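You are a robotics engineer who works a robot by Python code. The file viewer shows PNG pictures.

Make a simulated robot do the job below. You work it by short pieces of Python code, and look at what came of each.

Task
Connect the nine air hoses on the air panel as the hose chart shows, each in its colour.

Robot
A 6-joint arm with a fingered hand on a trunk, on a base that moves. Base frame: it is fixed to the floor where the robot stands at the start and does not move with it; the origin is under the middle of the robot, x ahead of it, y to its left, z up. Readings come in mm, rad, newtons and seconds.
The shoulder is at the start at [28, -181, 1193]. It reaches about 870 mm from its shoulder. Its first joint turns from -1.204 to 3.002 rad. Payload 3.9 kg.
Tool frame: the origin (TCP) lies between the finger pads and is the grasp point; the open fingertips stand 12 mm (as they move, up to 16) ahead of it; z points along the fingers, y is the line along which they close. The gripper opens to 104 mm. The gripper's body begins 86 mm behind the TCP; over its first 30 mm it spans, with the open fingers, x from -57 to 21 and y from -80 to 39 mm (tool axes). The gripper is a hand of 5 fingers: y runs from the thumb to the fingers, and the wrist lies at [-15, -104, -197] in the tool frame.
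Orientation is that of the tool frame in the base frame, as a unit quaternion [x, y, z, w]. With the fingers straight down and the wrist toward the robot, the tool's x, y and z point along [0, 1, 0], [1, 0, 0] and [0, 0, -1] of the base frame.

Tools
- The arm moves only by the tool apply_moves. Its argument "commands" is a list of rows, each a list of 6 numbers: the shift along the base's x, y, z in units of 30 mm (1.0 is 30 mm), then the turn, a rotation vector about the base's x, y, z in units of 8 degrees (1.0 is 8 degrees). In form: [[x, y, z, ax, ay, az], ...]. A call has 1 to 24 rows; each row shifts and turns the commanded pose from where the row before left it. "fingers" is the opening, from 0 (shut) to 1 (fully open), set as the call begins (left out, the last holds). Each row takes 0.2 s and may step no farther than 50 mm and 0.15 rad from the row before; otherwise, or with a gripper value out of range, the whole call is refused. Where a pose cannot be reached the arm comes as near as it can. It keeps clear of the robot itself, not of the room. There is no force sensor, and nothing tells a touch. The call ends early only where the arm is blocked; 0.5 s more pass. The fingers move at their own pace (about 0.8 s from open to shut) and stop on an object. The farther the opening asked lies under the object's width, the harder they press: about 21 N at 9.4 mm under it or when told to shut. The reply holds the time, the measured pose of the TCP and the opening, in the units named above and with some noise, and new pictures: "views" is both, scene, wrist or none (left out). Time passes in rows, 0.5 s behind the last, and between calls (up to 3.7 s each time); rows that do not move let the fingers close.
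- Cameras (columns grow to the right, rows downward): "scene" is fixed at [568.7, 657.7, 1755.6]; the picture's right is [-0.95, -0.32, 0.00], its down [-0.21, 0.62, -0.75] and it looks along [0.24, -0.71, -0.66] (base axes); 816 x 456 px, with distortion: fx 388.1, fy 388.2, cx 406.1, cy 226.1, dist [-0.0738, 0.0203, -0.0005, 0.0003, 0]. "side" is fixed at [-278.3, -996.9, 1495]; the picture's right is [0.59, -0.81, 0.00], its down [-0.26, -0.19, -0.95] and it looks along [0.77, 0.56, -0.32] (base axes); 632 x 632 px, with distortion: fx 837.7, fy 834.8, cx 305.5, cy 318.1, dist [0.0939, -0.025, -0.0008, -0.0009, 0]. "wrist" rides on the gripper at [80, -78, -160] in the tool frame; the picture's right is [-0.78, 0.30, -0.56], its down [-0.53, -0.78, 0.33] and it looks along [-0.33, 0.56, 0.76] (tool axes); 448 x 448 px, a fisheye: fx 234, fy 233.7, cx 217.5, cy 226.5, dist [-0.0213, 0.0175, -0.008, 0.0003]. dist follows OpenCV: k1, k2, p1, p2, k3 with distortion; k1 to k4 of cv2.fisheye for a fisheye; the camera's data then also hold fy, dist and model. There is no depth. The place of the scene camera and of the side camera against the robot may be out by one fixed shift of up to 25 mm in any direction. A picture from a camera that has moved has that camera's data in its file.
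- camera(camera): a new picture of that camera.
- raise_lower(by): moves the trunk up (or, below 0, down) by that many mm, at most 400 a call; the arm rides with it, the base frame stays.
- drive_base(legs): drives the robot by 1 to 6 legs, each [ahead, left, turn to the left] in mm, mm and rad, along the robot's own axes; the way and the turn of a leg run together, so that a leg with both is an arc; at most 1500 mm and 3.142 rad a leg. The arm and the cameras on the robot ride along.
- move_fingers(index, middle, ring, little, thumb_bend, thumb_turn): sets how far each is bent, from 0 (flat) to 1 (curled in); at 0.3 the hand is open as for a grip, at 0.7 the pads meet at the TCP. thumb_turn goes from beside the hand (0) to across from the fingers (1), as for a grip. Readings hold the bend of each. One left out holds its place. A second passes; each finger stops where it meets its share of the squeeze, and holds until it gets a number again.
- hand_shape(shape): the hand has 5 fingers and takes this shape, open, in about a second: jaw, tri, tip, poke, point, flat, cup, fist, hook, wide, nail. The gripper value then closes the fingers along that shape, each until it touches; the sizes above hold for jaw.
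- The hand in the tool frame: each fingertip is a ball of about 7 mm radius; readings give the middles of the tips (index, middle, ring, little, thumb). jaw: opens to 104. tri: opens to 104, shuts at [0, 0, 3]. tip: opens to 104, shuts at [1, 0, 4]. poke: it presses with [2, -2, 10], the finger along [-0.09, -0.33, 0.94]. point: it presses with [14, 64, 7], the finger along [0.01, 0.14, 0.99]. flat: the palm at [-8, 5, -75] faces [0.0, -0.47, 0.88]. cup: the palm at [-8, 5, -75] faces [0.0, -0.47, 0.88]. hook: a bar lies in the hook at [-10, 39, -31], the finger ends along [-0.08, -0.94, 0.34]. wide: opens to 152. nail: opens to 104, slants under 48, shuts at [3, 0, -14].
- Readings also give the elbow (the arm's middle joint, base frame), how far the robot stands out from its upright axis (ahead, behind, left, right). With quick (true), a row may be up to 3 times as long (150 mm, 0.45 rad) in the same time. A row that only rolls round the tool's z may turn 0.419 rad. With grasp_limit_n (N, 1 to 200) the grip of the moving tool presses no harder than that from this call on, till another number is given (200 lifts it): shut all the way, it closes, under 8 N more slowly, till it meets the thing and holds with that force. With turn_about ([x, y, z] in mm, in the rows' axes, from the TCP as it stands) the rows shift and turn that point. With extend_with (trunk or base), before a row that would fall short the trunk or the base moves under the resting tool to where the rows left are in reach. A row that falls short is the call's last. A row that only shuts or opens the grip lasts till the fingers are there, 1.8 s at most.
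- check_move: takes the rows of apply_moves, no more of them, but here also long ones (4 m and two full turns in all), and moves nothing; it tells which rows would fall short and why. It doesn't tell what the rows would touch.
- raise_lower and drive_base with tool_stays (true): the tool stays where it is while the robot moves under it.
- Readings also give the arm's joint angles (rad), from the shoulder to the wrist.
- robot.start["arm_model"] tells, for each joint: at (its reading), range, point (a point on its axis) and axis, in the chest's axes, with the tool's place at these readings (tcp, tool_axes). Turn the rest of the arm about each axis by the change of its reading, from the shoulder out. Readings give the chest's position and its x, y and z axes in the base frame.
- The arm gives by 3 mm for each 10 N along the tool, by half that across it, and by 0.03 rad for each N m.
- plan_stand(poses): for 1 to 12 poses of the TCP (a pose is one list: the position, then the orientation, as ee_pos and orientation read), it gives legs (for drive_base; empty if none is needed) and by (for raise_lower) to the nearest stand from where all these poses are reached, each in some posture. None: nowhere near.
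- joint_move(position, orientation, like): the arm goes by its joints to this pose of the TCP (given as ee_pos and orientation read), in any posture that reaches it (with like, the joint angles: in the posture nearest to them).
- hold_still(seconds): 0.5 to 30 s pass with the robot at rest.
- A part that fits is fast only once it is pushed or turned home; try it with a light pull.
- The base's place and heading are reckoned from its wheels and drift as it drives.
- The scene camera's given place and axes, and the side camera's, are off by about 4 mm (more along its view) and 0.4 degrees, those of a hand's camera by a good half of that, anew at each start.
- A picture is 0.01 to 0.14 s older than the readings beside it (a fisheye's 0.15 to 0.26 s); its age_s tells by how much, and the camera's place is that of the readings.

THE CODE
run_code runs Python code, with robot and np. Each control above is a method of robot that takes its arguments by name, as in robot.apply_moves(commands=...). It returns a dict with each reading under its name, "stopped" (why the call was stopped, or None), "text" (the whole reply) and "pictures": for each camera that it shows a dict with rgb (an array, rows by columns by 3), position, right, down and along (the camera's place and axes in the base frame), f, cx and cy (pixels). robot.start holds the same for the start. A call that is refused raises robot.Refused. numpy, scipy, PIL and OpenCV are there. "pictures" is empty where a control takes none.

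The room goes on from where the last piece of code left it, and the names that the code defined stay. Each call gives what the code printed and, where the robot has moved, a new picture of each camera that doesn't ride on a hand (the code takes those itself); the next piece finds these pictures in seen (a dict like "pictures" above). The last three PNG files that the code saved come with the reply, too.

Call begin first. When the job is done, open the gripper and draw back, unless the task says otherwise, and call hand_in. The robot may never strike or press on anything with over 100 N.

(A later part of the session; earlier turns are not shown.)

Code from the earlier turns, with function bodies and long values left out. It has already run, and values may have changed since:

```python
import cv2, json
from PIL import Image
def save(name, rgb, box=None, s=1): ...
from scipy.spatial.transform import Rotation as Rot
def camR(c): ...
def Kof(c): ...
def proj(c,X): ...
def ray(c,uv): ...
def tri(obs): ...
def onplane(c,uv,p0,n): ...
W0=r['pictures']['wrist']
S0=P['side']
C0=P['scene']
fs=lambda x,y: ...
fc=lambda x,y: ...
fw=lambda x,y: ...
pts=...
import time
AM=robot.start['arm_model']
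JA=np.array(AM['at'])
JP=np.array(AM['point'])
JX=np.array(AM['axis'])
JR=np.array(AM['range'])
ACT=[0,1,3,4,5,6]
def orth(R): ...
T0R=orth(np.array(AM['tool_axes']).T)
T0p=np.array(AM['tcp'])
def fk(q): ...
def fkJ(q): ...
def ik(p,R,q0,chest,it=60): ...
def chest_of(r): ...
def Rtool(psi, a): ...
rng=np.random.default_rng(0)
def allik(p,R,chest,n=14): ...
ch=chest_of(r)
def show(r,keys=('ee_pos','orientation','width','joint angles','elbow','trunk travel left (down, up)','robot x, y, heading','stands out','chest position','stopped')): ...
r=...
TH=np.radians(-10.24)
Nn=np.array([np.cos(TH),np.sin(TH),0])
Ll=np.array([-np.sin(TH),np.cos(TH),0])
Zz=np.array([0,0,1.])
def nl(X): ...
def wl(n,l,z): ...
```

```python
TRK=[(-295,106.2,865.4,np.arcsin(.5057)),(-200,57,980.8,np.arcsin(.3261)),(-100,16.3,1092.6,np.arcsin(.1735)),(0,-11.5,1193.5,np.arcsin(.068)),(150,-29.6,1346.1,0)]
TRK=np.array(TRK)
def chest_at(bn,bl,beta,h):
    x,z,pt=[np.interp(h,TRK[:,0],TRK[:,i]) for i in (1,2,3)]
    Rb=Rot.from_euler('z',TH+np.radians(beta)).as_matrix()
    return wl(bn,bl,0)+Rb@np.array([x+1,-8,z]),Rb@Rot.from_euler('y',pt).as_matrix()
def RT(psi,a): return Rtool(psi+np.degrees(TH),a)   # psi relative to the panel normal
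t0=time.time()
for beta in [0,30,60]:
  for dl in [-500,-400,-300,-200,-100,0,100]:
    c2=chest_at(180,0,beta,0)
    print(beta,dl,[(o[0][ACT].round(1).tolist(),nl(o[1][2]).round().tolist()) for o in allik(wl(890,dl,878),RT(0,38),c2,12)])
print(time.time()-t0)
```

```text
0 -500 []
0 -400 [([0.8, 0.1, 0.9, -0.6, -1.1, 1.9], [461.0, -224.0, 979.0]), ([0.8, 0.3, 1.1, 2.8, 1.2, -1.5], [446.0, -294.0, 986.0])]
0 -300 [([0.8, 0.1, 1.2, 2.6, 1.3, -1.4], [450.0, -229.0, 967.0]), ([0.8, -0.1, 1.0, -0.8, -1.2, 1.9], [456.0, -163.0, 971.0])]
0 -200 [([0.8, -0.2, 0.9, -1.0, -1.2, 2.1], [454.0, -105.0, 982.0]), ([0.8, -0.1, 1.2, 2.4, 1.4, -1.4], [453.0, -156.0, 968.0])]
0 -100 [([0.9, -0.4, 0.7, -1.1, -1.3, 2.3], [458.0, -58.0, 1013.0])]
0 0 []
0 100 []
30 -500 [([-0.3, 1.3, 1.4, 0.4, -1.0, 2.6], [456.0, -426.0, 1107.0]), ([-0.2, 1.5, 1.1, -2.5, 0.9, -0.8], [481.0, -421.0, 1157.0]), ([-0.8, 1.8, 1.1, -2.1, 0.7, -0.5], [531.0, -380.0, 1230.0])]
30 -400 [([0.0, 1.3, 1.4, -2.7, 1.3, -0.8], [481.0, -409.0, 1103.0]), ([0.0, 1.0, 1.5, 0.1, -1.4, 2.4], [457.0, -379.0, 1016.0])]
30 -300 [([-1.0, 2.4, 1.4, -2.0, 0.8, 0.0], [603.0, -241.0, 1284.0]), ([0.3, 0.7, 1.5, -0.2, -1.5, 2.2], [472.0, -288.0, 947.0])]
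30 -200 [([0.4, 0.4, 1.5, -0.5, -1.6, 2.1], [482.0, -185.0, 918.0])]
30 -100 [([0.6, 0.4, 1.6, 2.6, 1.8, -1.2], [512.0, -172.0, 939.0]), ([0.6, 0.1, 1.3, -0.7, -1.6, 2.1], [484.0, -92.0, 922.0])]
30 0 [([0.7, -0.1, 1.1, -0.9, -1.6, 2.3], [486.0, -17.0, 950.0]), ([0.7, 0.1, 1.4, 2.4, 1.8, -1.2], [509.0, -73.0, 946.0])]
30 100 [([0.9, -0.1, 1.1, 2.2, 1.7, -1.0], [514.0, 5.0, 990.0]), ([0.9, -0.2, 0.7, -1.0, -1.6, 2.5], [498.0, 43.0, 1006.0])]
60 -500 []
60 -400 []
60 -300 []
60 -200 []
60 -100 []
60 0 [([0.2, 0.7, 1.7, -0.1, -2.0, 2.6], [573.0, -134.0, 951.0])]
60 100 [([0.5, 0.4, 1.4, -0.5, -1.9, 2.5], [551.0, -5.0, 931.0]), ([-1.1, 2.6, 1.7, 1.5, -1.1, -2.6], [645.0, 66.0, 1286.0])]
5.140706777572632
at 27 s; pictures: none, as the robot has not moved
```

```python
def cont(q,p0,R0,p1,R1,c2,step=40,astep=0.15):
    rv=Rot.from_matrix(R1@R0.T).as_rotvec(); n=int(max(np.linalg.norm(p1-p0)/step,np.linalg.norm(rv)/astep))+1
    for i in range(1,n+1):
        q,e,pts=ik(p0+(p1-p0)*i/n,Rot.from_rotvec(rv*i/n).as_matrix()@R0,q,c2,25)
        if e>1: return None,None
    return q,pts
def qq(l): q=np.zeros(7); q[ACT]=l; return q
for beta in [10,25]:
  for h in [0,80]:
    c2=chest_at(180,0,beta,h)
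    for fam,q0 in [('F1',qq([.5,.4,1.4,-.5,-1.5,2.1])),('F2',qq([.6,.4,1.5,2.6,1.6,-1.2]))]:
        p0=wl(800,-250,900); q0,e,_=ik(p0,RT(0,38),q0,c2)
        s=f'b{beta} h{h} {fam} e{e:.0f}: '
        for (n,dl) in [(600,-450),(600,-250),(600,-50),(800,-450),(800,-250),(800,-50)]:
            p=wl(n,dl,812); q,pts=cont(q0,p0,RT(0,38),p,RT(0,38),c2)
            if q is None: s+=f'({n},{dl}) X | '; continue
            rngs=[]
            for sg in (-1,1):
                qk=q; ps=0; ez=pts[2][2]
                while abs(ps)<200:
                    qn,pn=cont(qk,p,RT(ps,38),p,RT(ps+10*sg,38),c2)
                    if qn is None: break
                    qk=qn; ps+=10*sg; ez=min(ez,pn[2][2])
                rngs.append(f'{ps}(z{ez:.0f})')
            s+=f'({n},{dl}) {rngs[0]}..{rngs[1]} | '
        print(s)
```

```text
b10 h0 F1 e0: (600,-450) -50(z889)..0(z1070) | (600,-250) -50(z871)..70(z871) | (600,-50) X | (800,-450) -60(z915)..80(z916) | (800,-250) -50(z887)..120(z876) | (800,-50) X | 
b10 h0 F2 e0: (600,-450) X | (600,-250) -30(z860)..0(z890) | (600,-50) X | (800,-450) X | (800,-250) -60(z897)..10(z897) | (800,-50) -40(z913)..40(z878) | 
b10 h80 F1 e0: (600,-450) -70(z962)..30(z1023) | (600,-250) -60(z949)..170(z952) | (600,-50) X | (800,-450) -40(z991)..70(z991) | (800,-250) -40(z970)..110(z958) | (800,-50) -10(z1013)..120(z965) | 
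b10 h80 F2 e0: (600,-450) X | (600,-250) -40(z943)..20(z961) | (600,-50) X | (800,-450) X | (800,-250) -40(z975)..10(z974) | (800,-50) -20(z998)..40(z961) | 
b25 h0 F1 e0: (600,-450) X | (600,-250) -30(z862)..30(z891) | (600,-50) X | (800,-450) -70(z945)..10(z1030) | (800,-250) -50(z885)..130(z885) | (800,-50) -40(z895)..150(z866) | 
b25 h0 F2 e101: (600,-450) X | (600,-250) X | (600,-50) X | (800,-450) X | (800,-250) X | (800,-50) X | 
b25 h80 F1 e0: (600,-450) X | (600,-250) -40(z943)..60(z970) | (600,-50) X | (800,-450) -50(z1009)..80(z1029) | (800,-250) -40(z961)..120(z961) | (800,-50) -20(z977)..140(z948) | 
b25 h80 F2 e43: (600,-450) X | (600,-250) X | (600,-50) X | (800,-450) X | (800,-250) X | (800,-50) -40(z970)..30(z958) |
at 27 s; pictures: none, as the robot has not moved
```

```python
from PIL import ImageDraw
def ortho(c,n0,n1,l0,l1,z,s=1.0):
    # picture: up = +n, left = +l
    ns=np.arange(n1,n0,-1/s); ls=np.arange(l1,l0,-1/s); Lg,Ng=np.meshgrid(ls,ns)
    X=Ng[...,None]*Nn+Lg[...,None]*Ll+z*Zz
    uv=proj(c,X.reshape(-1,3)).reshape(*Ng.shape,2).astype(np.float32)
    return cv2.remap(c['rgb'],uv[...,0],uv[...,1],cv2.INTER_CUBIC)
def grid(im,n0,n1,l0,l1,s,st=100):
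    I=Image.fromarray(im); d=ImageDraw.Draw(I)
    for n in np.arange(np.ceil(n0/st)*st,n1,st):
        y=(n1-n)*s; d.line([(0,y),(10,y)],fill=(255,255,0)); d.text((12,y-5),str(int(n)),fill=(255,255,0))
        for l in np.arange(np.ceil(l0/st)*st,l1,st):
            x=(l1-l)*s; d.line([(x-2,y),(x+2,y)],fill=(0,255,0)); d.line([(x,y-2),(x,y+2)],fill=(0,255,0))
    for l in np.arange(np.ceil(l0/st)*st,l1,st):
        x=(l1-l)*s; d.line([(x,0),(x,10)],fill=(255,255,0)); d.text((x-8,12),str(int(l)),fill=(255,255,0))
    return np.array(I)
def top(c,box=(450,960,-600,600),z=808,s=1.2,st=100): return grid(ortho(c,*box,z,s),*box,s,st)
save('a.png',np.vstack([top(seen['side']),top(seen['scene'])]))
```

```text
at 27 s; pictures: a.png
```

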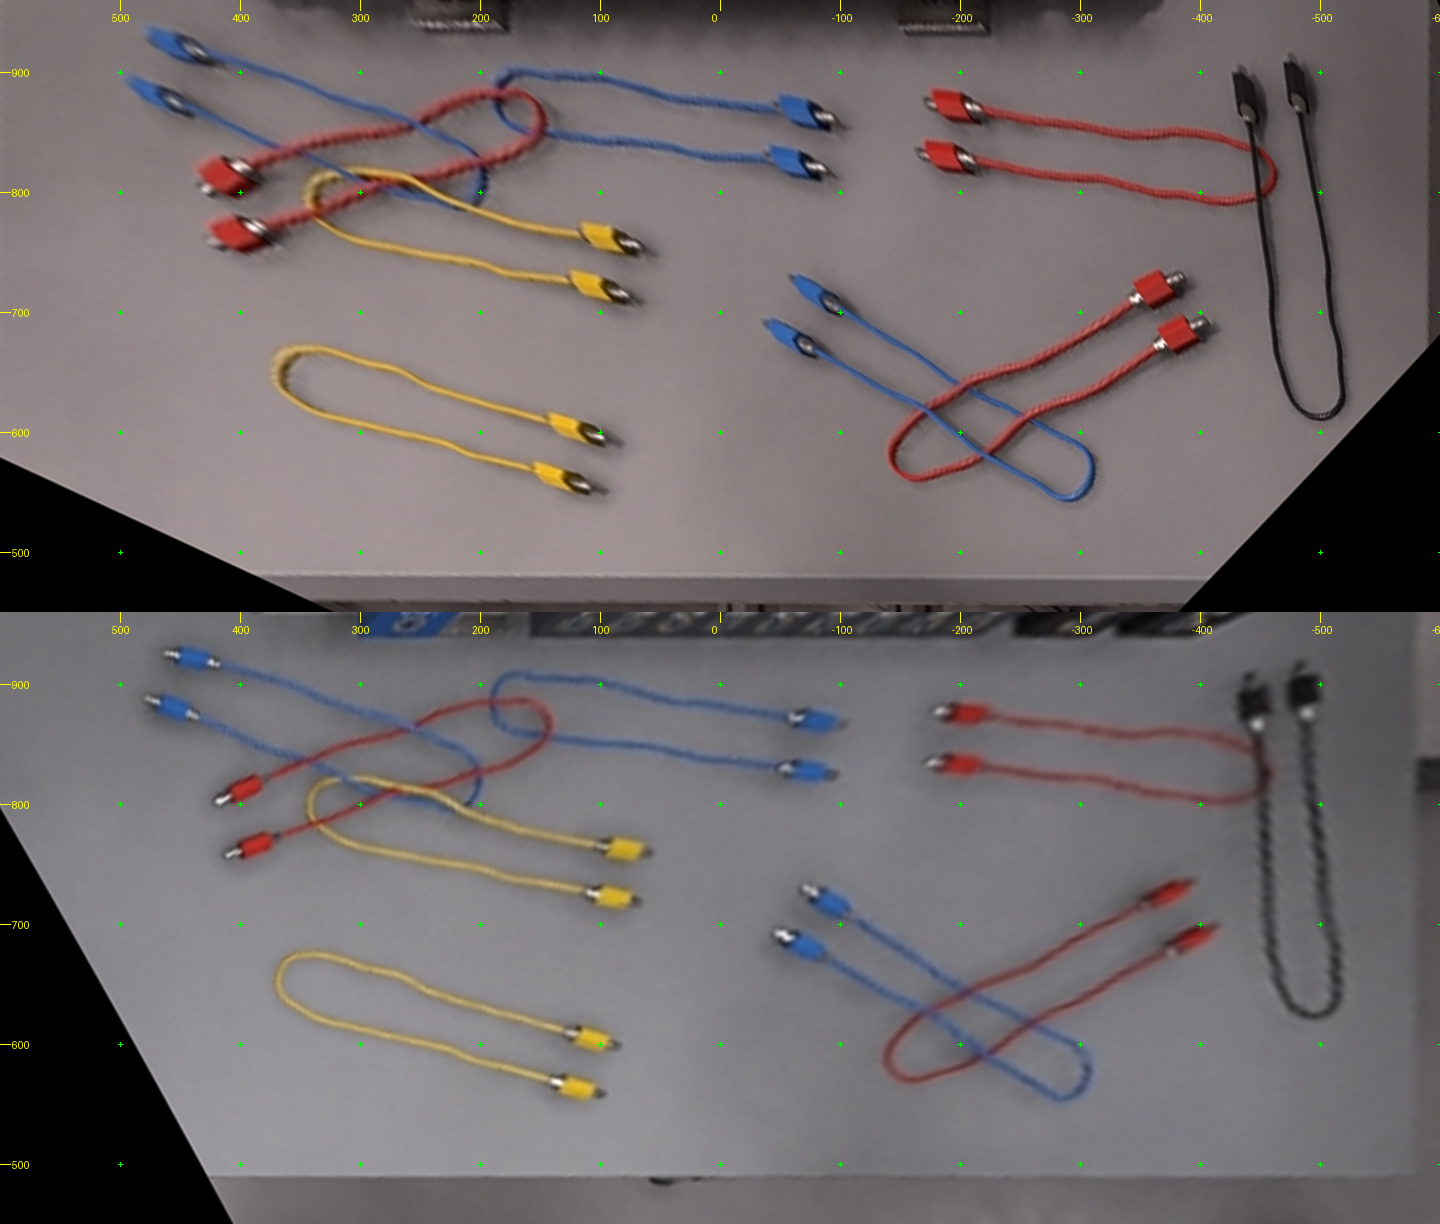

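```python
r=robot.raise_lower(by=-70); show(r)
def pose(r): return np.array(r['ee_pos'],float),Rot.from_quat(r['orientation']).as_matrix()
def quat(R): return Rot.from_matrix(R).as_quat().tolist()
ch=chest_of(r)
p=np.array([620,-230,1150.]); R=RT(20,38)
for o in allik(p,R,ch,30): print(o[0],o[1][2])
print(robot.check_move(commands=[[0,0,-1,0,0,0]])['text'])
```

```text
{'ee_pos': [355.9, -345.8, 1386.9], 'orientation': [0.707, 0.707, 0.018, 0.017], 'width': 104.2, 'joint angles': [0.429, 2.571, 0.0, 2.054, 2.416, -0.901, 0.326], 'elbow': [-69.9, -359.5, 1544.2], 'trunk travel left (down, up)': [-379.0, 78.0], 'robot x, y, heading': [-1.1, 4.1, 0.001], 'stands out': [424.0, 284.0, 284.0, 437.0], 'chest position': [-25.4, -3.7, 1276.4], 'stopped': None}
[ 0.81 -0.24  0.    1.59 -0.78 -1.63  1.38] [ 265.43 -102.38 1073.79]
[ 0.8   0.08  0.    1.85  2.66  1.84 -1.87] [ 268.35 -206.34 1063.87]
every row is in reach
fingertips at the last pose, as now bent (base frame): [[415.0, -345.0, 1358.0], [350.0, -354.0, 1404.0], [347.0, -370.0, 1412.0], [346.0, -381.0, 1418.0], [297.0, -345.0, 1353.0]]
at 29 s; pictures: scene, side
```

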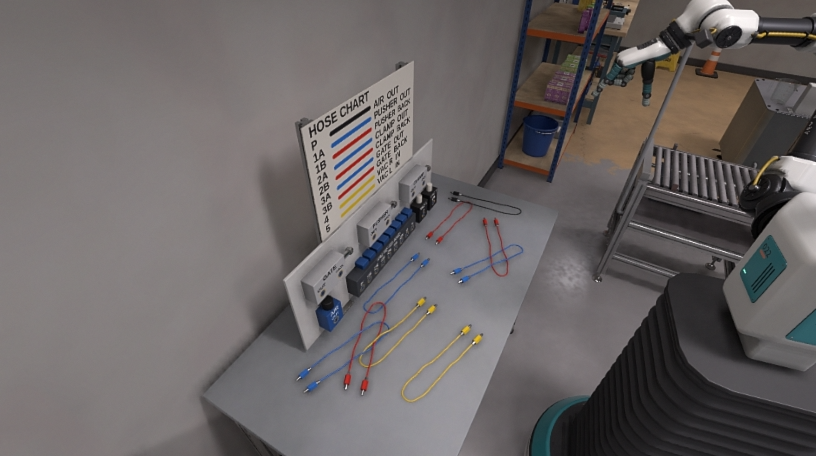

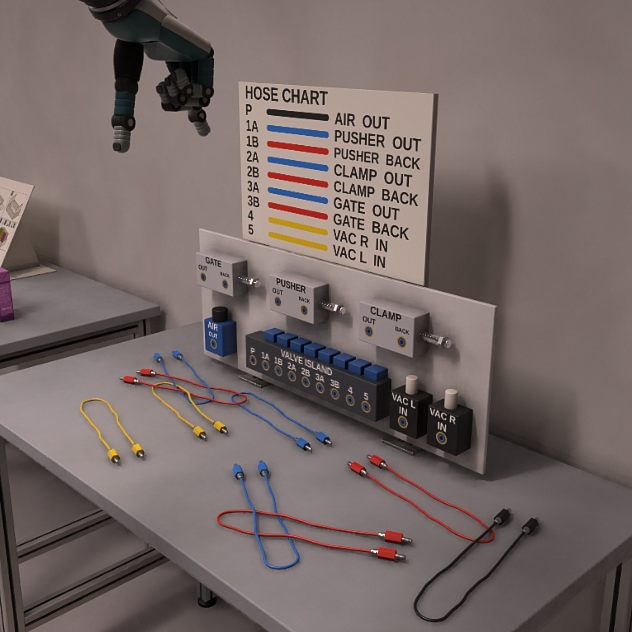

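```python
try:
    r=robot.joint_move(position=p.tolist(),orientation=quat(R),like=[0.81,-0.24,0,1.59,-0.78,-1.63,1.38]); print(r['text'])
except robot.Refused as e: print('refused',e)
```

```text
refused it found no way there; nothing moved
at 29 s; pictures: scene, side
```

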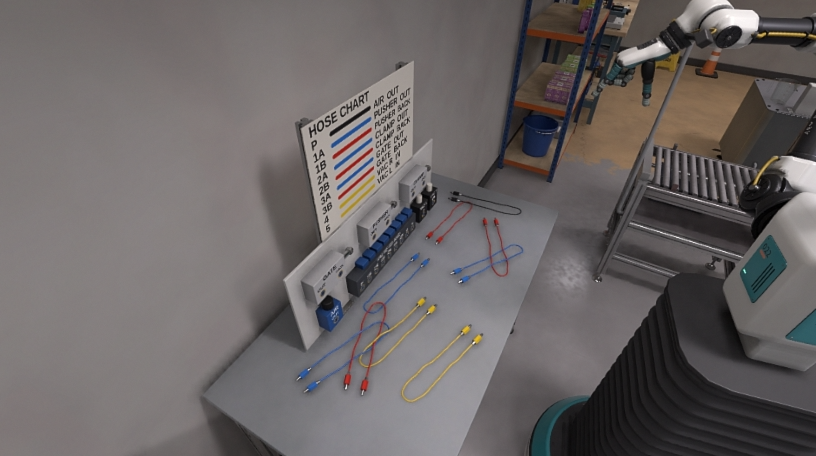

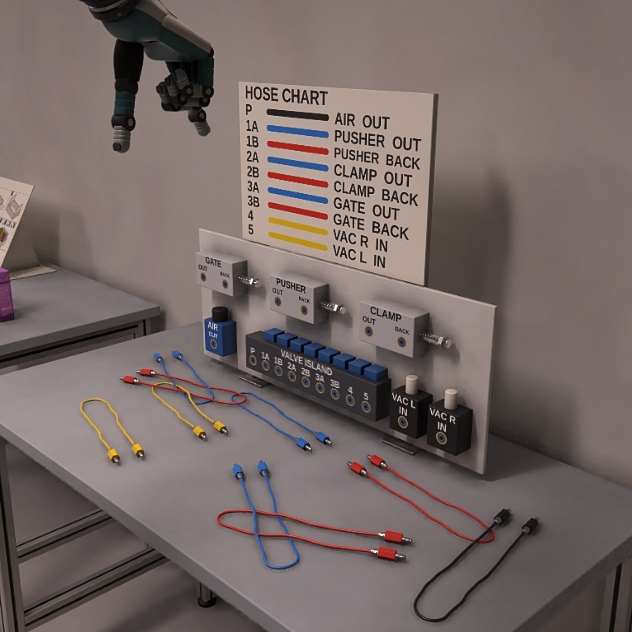

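```python
qa=np.array(r['joint angles']); qb=np.array([0.81,-0.24,0,1.59,-0.78,-1.63,1.38])
def fkw(q,ch):
    t,Rt,pts=fk(q); return ch[1]@t+ch[0],ch[1]@Rt,pts@ch[1].T+ch[0]
for s in np.linspace(0,1,9):
    q=qa+(qb-qa)*s; t,Rt,pp=fkw(q,ch); print(round(s,2),q,t,pp[2],pp[4])
```

```text
0.0 [ 0.43  2.57  0.    2.05  2.42 -0.9   0.33] [ 356.35 -342.13 1389.49] [ -69.65 -359.94 1544.04] [ 242.72 -356.7  1581.69]
0.12 [ 0.48  2.22  0.    2.    2.02 -0.99  0.46] [ 390.7  -410.31 1386.73] [ -47.45 -444.9  1469.38] [ 253.63 -423.53 1563.08]
0.25 [ 0.52  1.87  0.    1.94  1.62 -1.08  0.59] [ 434.2  -469.58 1365.14] [  -6.53 -497.66 1376.22] [ 274.07 -476.18 1521.28]
0.38 [ 0.57  1.52  0.    1.88  1.22 -1.17  0.72] [ 483.   -510.09 1325.72] [  49.26 -511.75 1277.52] [ 305.83 -504.33 1462.25]
0.5 [ 0.62  1.17  0.    1.82  0.82 -1.27  0.85] [ 532.95 -522.15 1272.88] [ 113.03 -485.46 1186.35] [ 347.6  -499.56 1396.16]
0.62 [ 0.67  0.81  0.    1.76  0.42 -1.36  0.98] [ 578.77 -498.38 1215.73] [ 175.78 -422.   1114.15] [ 394.28 -457.62 1335.58]
0.75 [ 0.71  0.46  0.    1.71  0.02 -1.45  1.12] [ 613.52 -436.89 1167.2 ] [ 227.65 -329.13 1069.16] [ 437.41 -379.83 1292.87]
0.88 [ 0.76  0.11  0.    1.65 -0.38 -1.54  1.25] [ 629.19 -343.46 1140.85] [ 259.53 -218.19 1055.44] [ 466.5  -273.3  1277.48]
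1.0 [ 0.81 -0.24  0.    1.59 -0.78 -1.63  1.38] [ 618.4  -231.15 1146.77] [ 264.52 -102.75 1072.54] [ 470.94 -149.94 1294.16]
at 29 s; pictures: none, as the robot has not moved
```

```python
for s in [.25,.5,.75,1]:
    q=qa+(qb-qa)*s; t,Rt,pp=fkw(q,ch)
    try:
        r=robot.joint_move(position=t.tolist(),orientation=quat(Rt),like=q.tolist()); show(r)
    except robot.Refused as e: print('refused',s,e); break
```

```text
{'ee_pos': [433.1, -469.9, 1365.2], 'orientation': [0.75, 0.643, 0.131, 0.084], 'width': 104.2, 'joint angles': [0.506, 1.908, 0.0, 1.95, 1.634, -1.051, 0.606], 'elbow': [-11.2, -497.5, 1383.9], 'trunk travel left (down, up)': [-379.0, 78.0], 'robot x, y, heading': [-1.1, 4.1, 0.001], 'stands out': [501.0, 284.0, 284.0, 572.0], 'chest position': [-25.5, -5.8, 1275.4], 'stopped': None}
{'ee_pos': [532.8, -521.9, 1273.3], 'orientation': [0.836, 0.478, 0.257, 0.084], 'width': 104.2, 'joint angles': [0.119, 1.745, 0.0, 1.857, 1.0, -0.738, 1.283], 'elbow': [39.2, -505.8, 1332.6], 'trunk travel left (down, up)': [-379.0, 78.0], 'robot x, y, heading': [-1.1, 4.1, 0.001], 'stands out': [591.0, 284.0, 284.0, 596.0], 'chest position': [-24.6, -6.3, 1275.9], 'stopped': None}
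{'ee_pos': [614.1, -438.4, 1166.9], 'orientation': [0.91, 0.263, 0.32, 0.023], 'width': 104.2, 'joint angles': [-0.581, 2.32, 0.0, 1.815, 0.489, -0.634, 2.862], 'elbow': [164.8, -423.3, 1446.1], 'trunk travel left (down, up)': [-379.0, 78.0], 'robot x, y, heading': [-1.1, 4.1, 0.001], 'stands out': [654.0, 284.0, 284.0, 502.0], 'chest position': [-23.7, -4.0, 1275.7], 'stopped': None}
refused 1 it found no way there; nothing moved
at 37 s; pictures: scene, side
```

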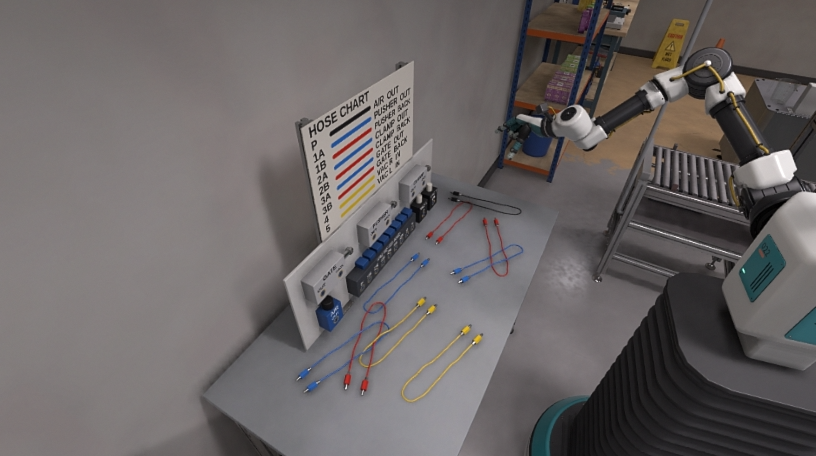

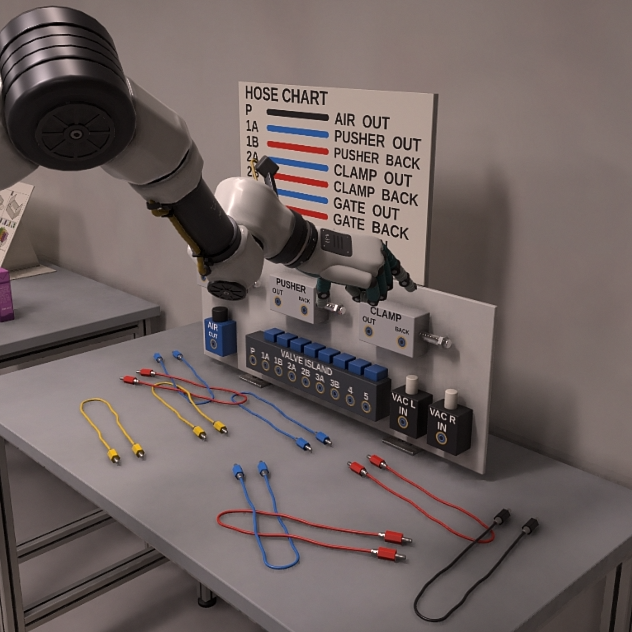

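```python
print(r['text'])
ch=chest_of(r); qa=np.array(r['joint angles']); p,R=pose(r)
for o in allik(p,R,ch,30): print(o[0],o[1][2])
qb=np.array([0.71,0.46,0,1.71,0.02,-1.45,1.12])
for s in np.linspace(0,1,9):
    q=qa+(qb-qa)*s; t,Rt,pp=fkw(q,ch); print(round(s,2),q,t,pp[2],pp[4])
```

```text
time_s: 36.8
ee_pos: [614.1, -438.4, 1166.9]
orientation: [0.91, 0.263, 0.32, 0.023]
width: 104.2
shape: tip
bend: [0.3, 0.93, 0.95, 0.96, 0.3, 0.97]
fingertips: [[-0.1, 57.9, 1.9], [-8.7, -4.3, -47.2], [-25.5, -7.3, -55.1], [-36.3, -7.6, -60.5], [0.3, -60.1, 2.4]]
joint angles: [-0.581, 2.32, 0.0, 1.815, 0.489, -0.634, 2.862]
elbow: [164.8, -423.3, 1446.1]
trunk travel left (down, up): [-379.0, 78.0]
robot x, y, heading: [-1.1, 4.1, 0.001]
stands out: [654.0, 284.0, 284.0, 502.0]
chest position: [-23.7, -4.0, 1275.7]
chest axes: [[0.9998, 0.0001, -0.0183], [0.0, 1.0, 0.0036], [0.0184, -0.0036, 0.9998]]
[ 0.72  0.47  0.    1.71  0.02 -1.45  1.12] [ 229.36 -330.23 1068.83]
[-0.58  2.31  0.    1.8   0.49 -0.63  2.85] [ 166.42 -427.32 1441.64]
[ 0.72  0.83  0.    1.62 -2.76  1.37 -2.01] [ 183.83 -425.46 1124.79]
0.0 [-0.58  2.32  0.    1.81  0.49 -0.63  2.86] [ 614.66 -432.85 1169.3 ] [ 168.   -424.01 1445.04] [ 438.86 -374.97 1295.01]
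0.12 [-0.42  2.09  0.    1.8   0.43 -0.74  2.64] [ 590.76 -507.74 1214.89] [ 112.57 -469.4  1411.16] [ 408.76 -428.36 1318.02]
0.25 [-0.26  1.85  0.    1.79  0.37 -0.84  2.43] [ 560.16 -568.   1234.11] [  70.25 -499.29 1356.88] [ 379.74 -469.26 1322.22]
0.38 [-0.1   1.62  0.    1.78  0.31 -0.94  2.21] [ 533.69 -608.52 1229.39] [  47.81 -512.09 1289.32] [ 359.1  -495.32 1311.65]
0.5 [ 0.06  1.39  0.    1.76  0.25 -1.04  1.99] [ 520.05 -625.28 1207.71] [  48.75 -507.11 1217.71] [ 351.75 -504.96 1292.93]
0.62 [ 0.23  1.16  0.    1.75  0.2  -1.14  1.77] [ 524.02 -615.8  1179.42] [  72.78 -484.61 1151.88] [ 359.41 -497.47 1274.1 ]
0.75 [ 0.39  0.92  0.    1.74  0.14 -1.25  1.56] [ 545.37 -579.52 1156.12] [ 115.84 -445.82 1100.8 ] [ 380.28 -473.05 1263.23]
0.88 [ 0.55  0.69  0.    1.72  0.08 -1.35  1.34] [ 578.72 -518.02 1148.28] [ 170.76 -392.81 1071.2 ] [ 409.27 -432.86 1267.01]
1.0 [ 0.71  0.46  0.    1.71  0.02 -1.45  1.12] [ 614.64 -435.02 1162.98] [ 228.32 -328.45 1066.51] [ 438.86 -378.92 1289.54]
at 37 s; pictures: none, as the robot has not moved
```

```python
for s in [.25,.45,.7,.85,1]:
    q=qa+(qb-qa)*s; t,Rt,pp=fkw(q,ch)
    try:
        r=robot.joint_move(position=t.tolist(),orientation=quat(Rt),like=q.tolist()); print(s,q,r['joint angles'],r['ee_pos'],r['stopped'])
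    except robot.Refused as e: print('refused',s,e); break
```

```text
0.25 [-0.26  1.85  0.    1.79  0.37 -0.84  2.43] [-0.262, 1.871, 0.0, 1.796, 0.375, -0.84, 2.436] [561.6, -569.3, 1234.4] None
0.45 [-0.    1.48  0.    1.77  0.28 -1.    2.08] [-0.017, 1.51, 0.0, 1.78, 0.281, -1.002, 2.105] [523.9, -622.1, 1218.2] None
0.7 [ 0.32  1.02  0.    1.74  0.16 -1.21  1.64] [-0.337, 1.761, 0.0, 1.787, 0.328, -0.922, 2.489] [536.9, -597.2, 1164.8] None
0.85 [ 0.52  0.74  0.    1.73  0.09 -1.33  1.38] [-0.524, 2.042, 0.0, 1.801, 0.415, -0.798, 2.73] [572.3, -532.4, 1148.0] None
1 [ 0.71  0.46  0.    1.71  0.02 -1.45  1.12] [-0.592, 2.327, 0.0, 1.81, 0.489, -0.623, 2.869] [615.6, -435.2, 1163.1] None
at 45 s; pictures: scene, side
```

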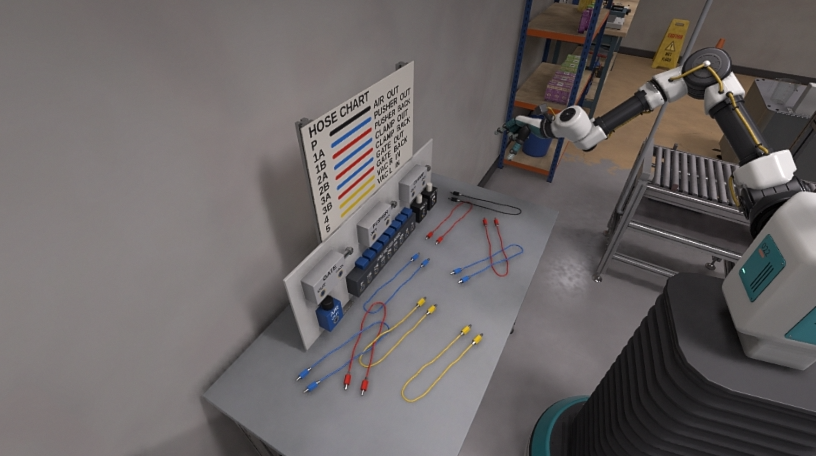

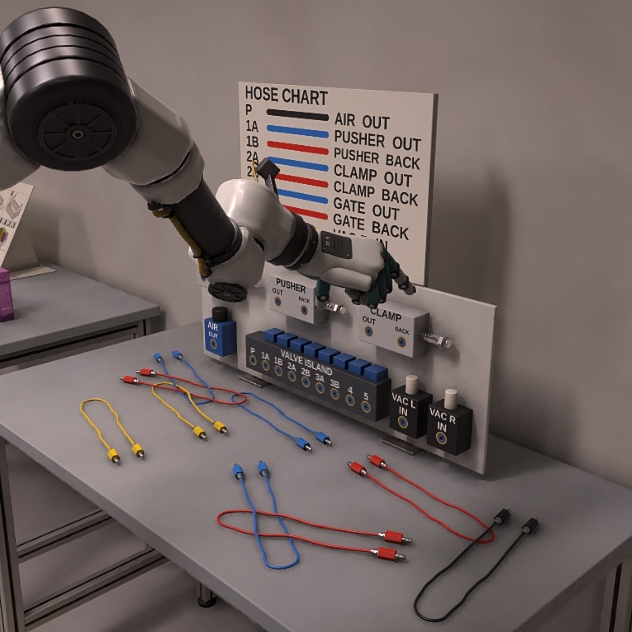

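```python
def rows_to(p0,R0,p1,R1,step=45,astep=0.14,nmin=1):
    rv=Rot.from_matrix(R1@R0.T).as_rotvec(); d=np.array(p1)-p0
    n=max(nmin,int(np.ceil(max(np.linalg.norm(d)/step,np.linalg.norm(rv)/astep))))
    return [np.r_[d/n/30,np.degrees(rv/n)/8].tolist()]*n
p0,R0=pose(r)
print(robot.check_move(commands=rows_to(p0,R0,[620,-230,1150.],RT(20,38)))['text'])
for P_ in [([620,-230,1150.],RT(20,38)),(wl(890,0,878),RT(0,38)),(wl(890,-200,878),RT(0,38)),(wl(890,200,1018),RT(0,38))]:
    print(robot.plan_stand(poses=[list(P_[0])+quat(P_[1])])['text'])
```

```text
would fall short: row 2, 3, 4, 5 (row 2: joint 6 at its end (1 is at the shoulder); short by 39.0 mm and 0.07 rad; another posture of the arm reaches the last pose; with extend_with the robot looks for a place from which the rows are in reach)
fingertips at the last pose, as now bent (base frame): [[630.0, -287.0, 1148.0], [583.0, -232.0, 1181.0], [565.0, -232.0, 1178.0], [553.0, -233.0, 1176.0], [610.0, -171.0, 1148.0]]
legs: []
by: 0.0
legs: [[300.0, 150.0, 0.0]]
by: 0.0
legs: [[150.0, 0.0, 0.0]]
by: -200.0
legs: [[300.0, 225.0, 0.0]]
by: 0.0
at 45 s; pictures: scene, side
```

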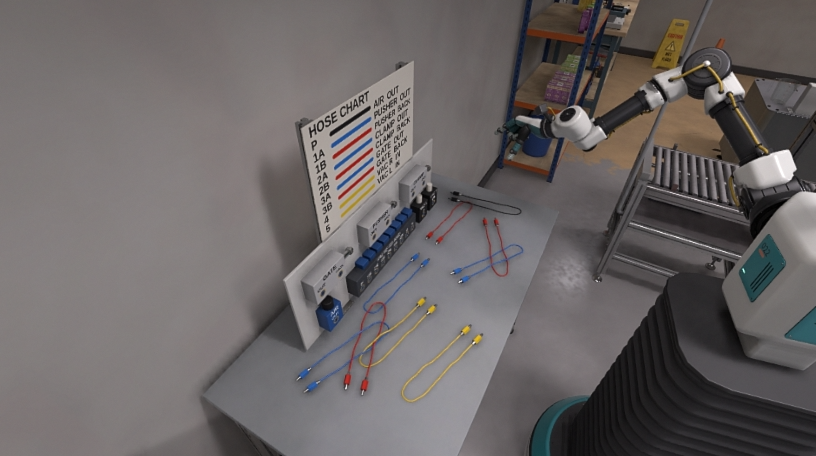

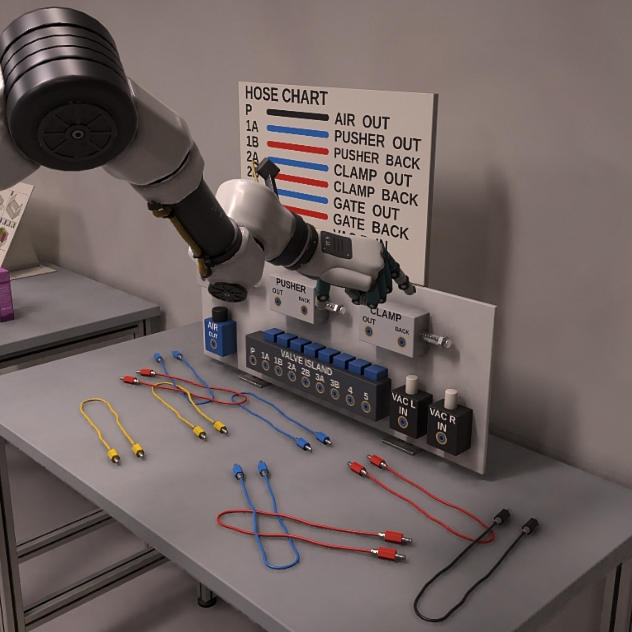

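```python
q=qa+(qb-qa)*.45; t,Rt,pp=fkw(q,ch)
r=robot.joint_move(position=t.tolist(),orientation=quat(Rt),like=q.tolist()); print(r['joint angles'],r['ee_pos'])
try:
    r=robot.joint_move(position=[620,-230,1150.],orientation=quat(RT(20,38)),like=[0.81,-0.24,0,1.59,-0.78,-1.63,1.38]); print(r['text'])
except robot.Refused as e: print('refused',e)
```

```text
[-0.037, 1.532, 0.0, 1.778, 0.288, -0.995, 2.128] [525.0, -621.2, 1218.5]
refused it found no way there; nothing moved
at 47 s; pictures: scene, side
```

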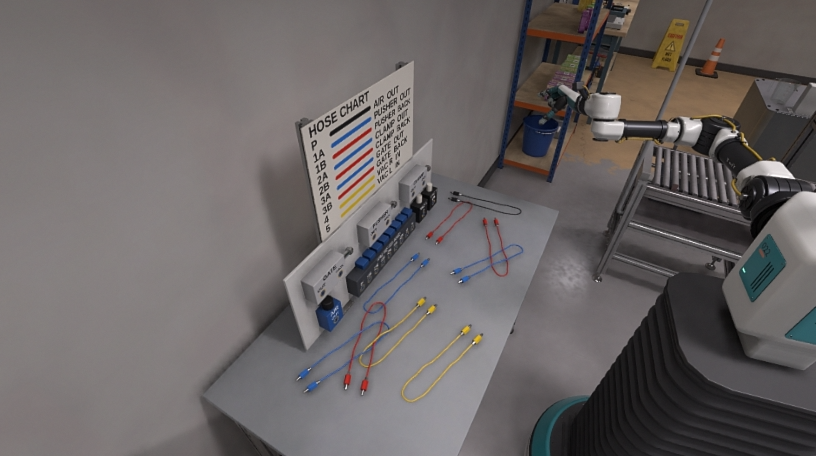

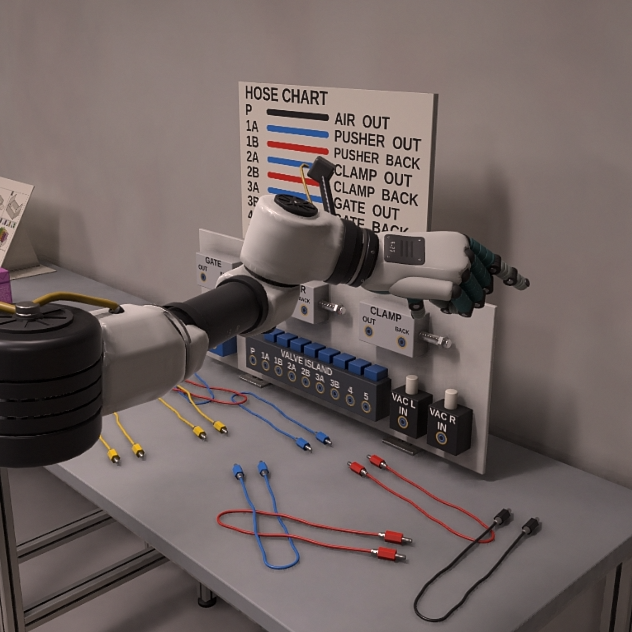

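```python
ch=chest_of(r)
cands=[]
for p_,ps in [([640,-380,1100.],0),([640,-350,1050.],0),([680,-330,1100.],10),([600,-400,1050.],-10),([660,-300,1150.],20),([620,-450,1100.],-20)]:
    sol=allik(np.array(p_),RT(ps,38),ch,30)
    print(p_,ps,[o[0][ACT].round(2).tolist() for o in sol])
    f1=[o[0] for o in sol if o[0][5]<0 and o[0][1]<1.2]
    if f1 and not any(o[0][1]>1.4 for o in sol): cands.append((p_,ps,f1[0]))
for p_,ps,q in cands:
    try:
        r=robot.joint_move(position=p_,orientation=quat(RT(ps,38)),like=q.tolist()); print(r['text']); break
    except robot.Refused as e: print('refused',p_,e)
```

```text
[640, -380, 1100.0] 0 [[0.85, 0.06, 1.31, -0.69, -1.58, 1.73], [0.83, 0.32, 1.55, 2.69, 1.75, -1.56]]
[640, -350, 1050.0] 0 [[0.76, -0.01, 1.28, -0.76, -1.51, 1.82], [0.74, 0.23, 1.55, 2.62, 1.69, -1.5]]
[680, -330, 1100.0] 10 [[0.9, -0.02, 1.22, -0.67, -1.47, 1.66], [0.88, 0.23, 1.45, 2.72, 1.62, -1.64]]
[600, -400, 1050.0] -10 [[0.72, 0.07, 1.35, -0.76, -1.63, 1.9], [0.7, 0.33, 1.62, 2.62, 1.81, -1.41]]
[660, -300, 1150.0] 20 [[0.9, -0.04, 1.43, -0.58, -1.57, 1.42], [0.89, 0.26, 1.62, 2.86, 1.72, -1.8]]
[620, -450, 1100.0] -20 [[0.92, 0.35, 1.38, 2.53, 1.84, -1.36], [0.94, 0.14, 1.08, -0.77, -1.68, 2.0]]
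time_s: 51.5
ee_pos: [640.5, -379.3, 1100.3]
orientation: [0.942, -0.084, 0.324, 0.029]
width: 104.2
shape: tip
bend: [0.3, 0.93, 0.95, 0.96, 0.3, 0.97]
fingertips: [[-0.1, 57.9, 1.9], [-8.7, -4.3, -47.2], [-25.5, -7.3, -55.1], [-36.3, -7.6, -60.5], [0.3, -60.1, 2.4]]
joint angles: [0.85, 0.056, 0.0, 1.319, -0.696, -1.59, 1.724]
elbow: [280.7, -200.3, 1074.3]
trunk travel left (down, up): [-379.0, 78.0]
robot x, y, heading: [-1.1, 4.1, 0.001]
stands out: [664.0, 284.0, 284.0, 448.0]
chest position: [-22.3, -3.0, 1272.9]
chest axes: [[0.9998, 0.0001, -0.0202], [0.0, 1.0, 0.0023], [0.0202, -0.0023, 0.9998]]
at 52 s; pictures: scene, side
```

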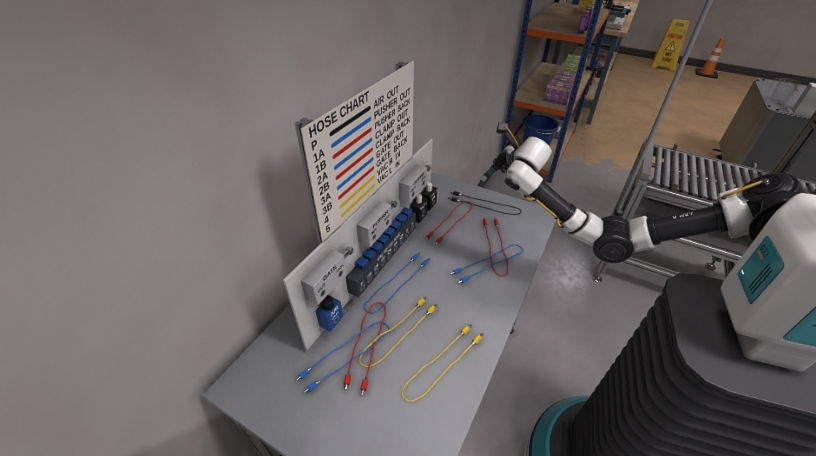

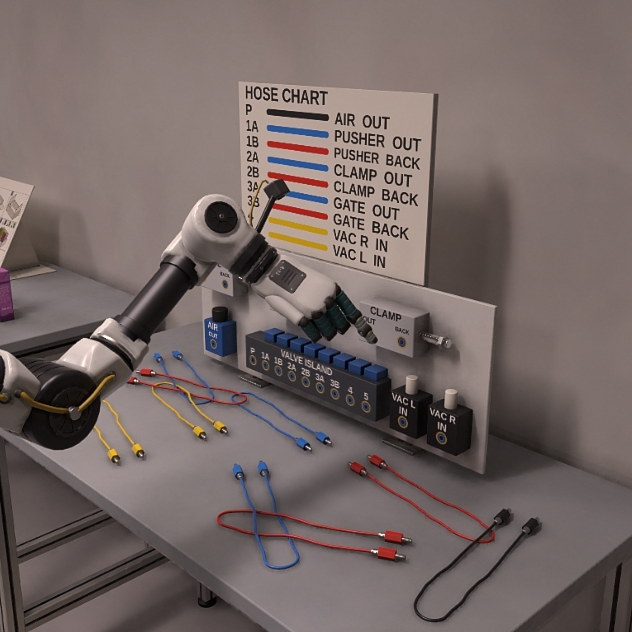

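```python
STATE={'r':r}
def mv(rows,**kw):
    r=robot.apply_moves(commands=rows,**kw); STATE['r']=r
    if r['stopped']: print('STOPPED',r['stopped'])
    return r
def pic(c): return robot.camera(camera=c)['pictures'][c]
r=mv([[0]*6]*3,fingers=0.25)
p0,R0=pose(r)
def overlay(c,Xs,box,s,col=(0,255,0),rad=2,lines=()):
    im=cv2.resize(c['rgb'][box[1]:box[3],box[0]:box[2]],None,fx=s,fy=s,interpolation=cv2.INTER_CUBIC).copy()
    f=lambda X:(proj(c,X)-box[:2]+.5)*s-.5
    if len(Xs):
        for u in f(Xs): cv2.circle(im,(int(u[0]*16),int(u[1]*16)),rad*16,col,1,cv2.LINE_AA,4)
    for L in lines: cv2.polylines(im,[(f(L)*16).astype(np.int32)],False,col,1,cv2.LINE_AA,4)
    return im
def around(c,X,h):
    u=proj(c,X)[0].round().astype(int); H,W=c['rgb'].shape[:2]
    x=int(np.clip(u[0]-h,0,W-2*h)); y=int(np.clip(u[1]-h,0,H-2*h)); return (x,y,x+2*h,y+2*h)
tips=np.array(r['fingertips'])@R0.T+p0
sd=pic('side'); sc=pic('scene')
print(tips-p0)
save('a.png',np.hstack([overlay(sd,tips,around(sd,p0-Nn*40+Zz*30,80),5),overlay(sc,tips,around(sc,p0-Nn*40+Zz*30,40),10)]))
```

```text
[[ -0.34 -19.24  -2.8 ]
 [-34.56  10.59  31.86]
 [-51.85  16.75  27.75]
 [-64.59  19.55  26.09]
 [  5.94  20.88  -2.76]]
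at 54 s; pictures: scene, side, a.png
```

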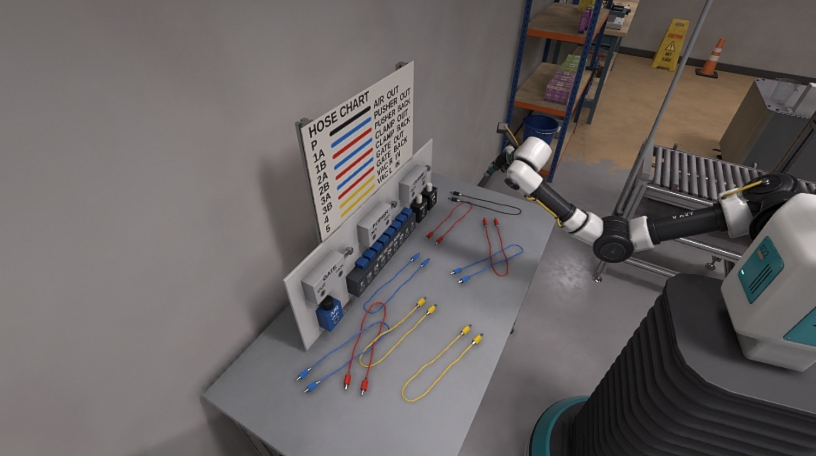

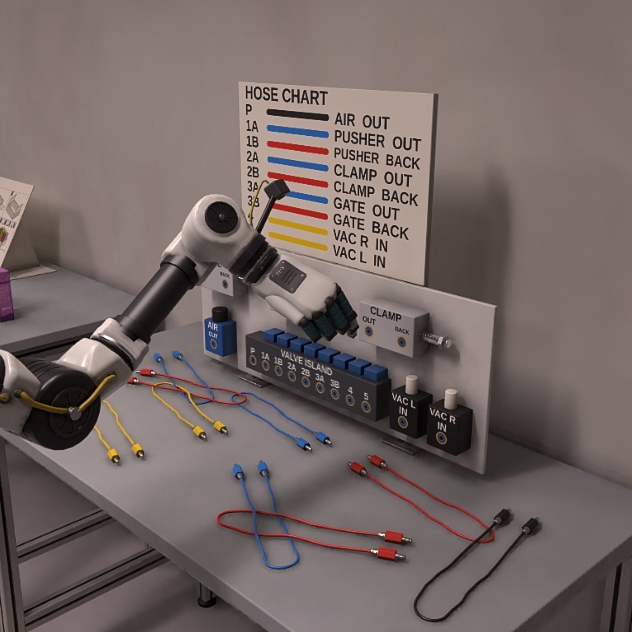

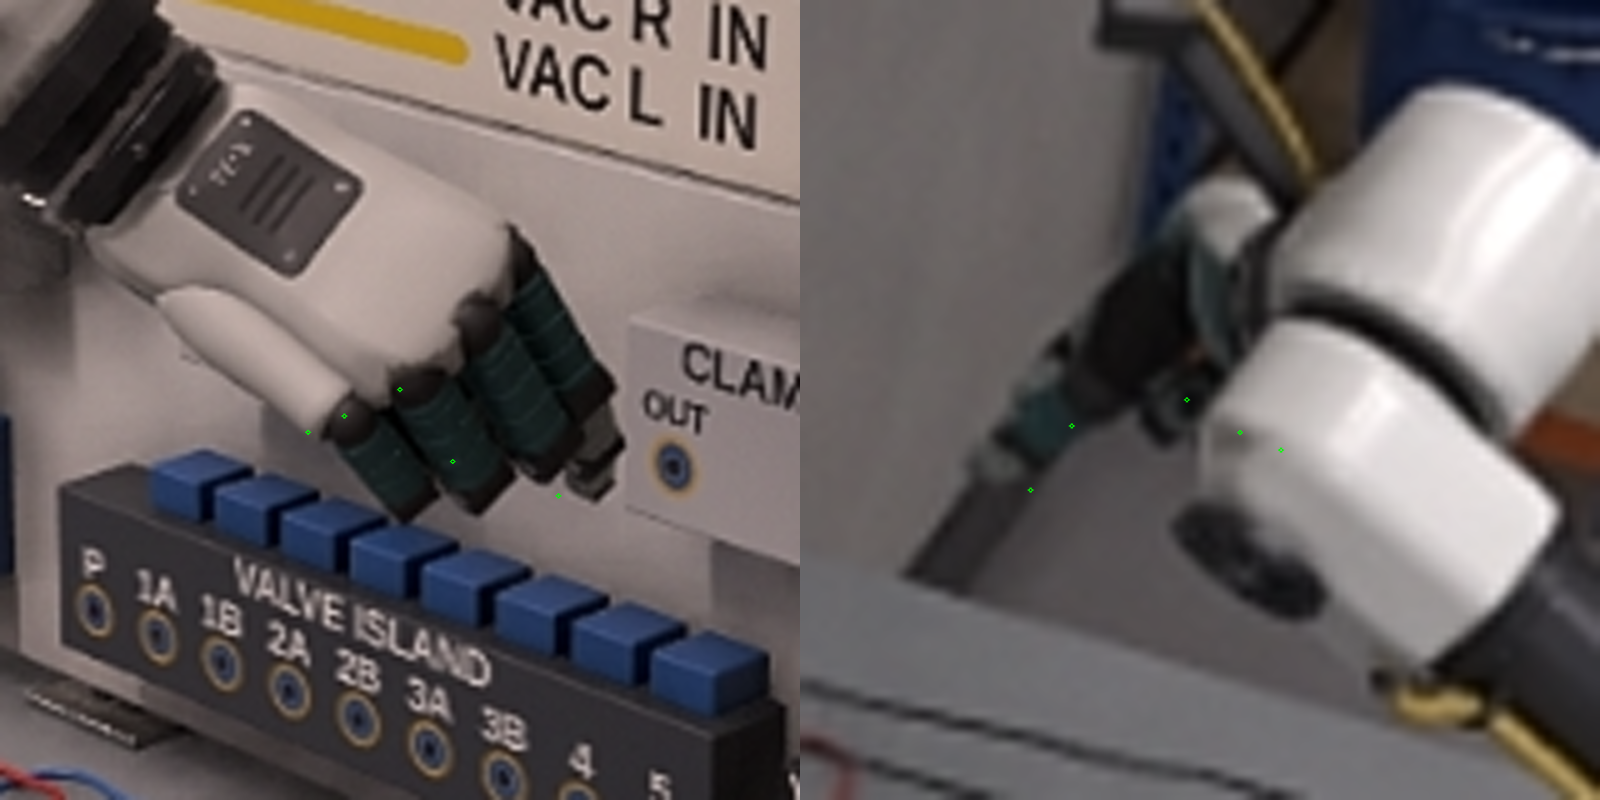

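```python
# panel frame: (n,l,z); reckoned = FR['R']@X+FR['o']
FR={'th':TH,'o':np.zeros(3)}
def FRm(): return Rot.from_euler('z',FR['th']).as_matrix()
def toP(X): return (np.array(X,float)-FR['o'])@FRm()
def toW(X): return np.array(X,float)@FRm().T+FR['o']
def ppose(r=None):
    p,R=pose(r or STATE['r']); return toP(p),FRm().T@R
def basepose(r=None):
    x,y,h=(r or STATE['r'])['robot x, y, heading']; P_=toP([x,y,0]); return P_[0],P_[1],np.degrees(h-FR['th'])
def goto(p,R=None,step=45,astep=0.14,nmin=1,tail=0,**kw):
    p0,R0=pose(STATE['r']); p1=toW(p); R1=R0 if R is None else FRm()@R
    rows=rows_to(p0,R0,p1,R1,step,astep,nmin)+[[0]*6]*tail
    while rows:
        r=mv(rows[:24],**kw); rows=rows[24:]
        if r['stopped']: break
    return r
def drive(n,l,beta,**kw):
    bn,bl,b=basepose(); d=Rot.from_euler('z',-b,degrees=True).apply([n-bn,l-bl,0]); legs=[]
    if np.hypot(d[0],d[1])>3: legs.append([float(d[0]),float(d[1]),0.])
    if abs(beta-b)>0.7: legs.append([0.,0.,float(np.radians(beta-b))])
    if not legs: return STATE['r']
    r=robot.drive_base(legs=legs,**kw); STATE['r']=r
    if r['stopped']: print('STOPPED',r['stopped'])
    print('base',np.round(basepose(),1)); return r
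def st(r=None):
    r=r or STATE['r']; p,R=ppose(r); print('tcp',p,'w',r['width'],'q',np.array(r['joint angles'])[ACT],'elbow',toP(r['elbow']),'trunk',r['trunk travel left (down, up)'][0])
print(basepose()); st()
goto([640,-290,1060],Rtool(0,38)); st()
drive(150,50,15); st()
w=pic('wrist'); save('a.png',w['rgb'],None,2)
```

```text
(np.float64(-1.8113432742107458), np.float64(3.8391451578406746), np.float64(10.297295779513084))
tcp [ 697.78 -259.69 1100.3 ] w 24.9 q [ 0.85  0.06  1.32 -0.7  -1.59  1.72] elbow [ 311.84 -147.21 1074.3 ] trunk -379.0
tcp [ 638.76 -290.17 1060.9 ] w 25.1 q [ 0.62  0.12  1.6  -0.63 -1.64  1.7 ] elbow [ 258.74 -178.44 1018.1 ] trunk -379.0
base [147.1  47.7  14.9]
tcp [ 810.11 -190.72 1062.  ] w 25.4 q [ 0.62  0.13  1.6  -0.63 -1.64  1.7 ] elbow [ 427.71 -110.22 1018.7 ] trunk -377.0
at 57 s; pictures: scene, side, a.png
```

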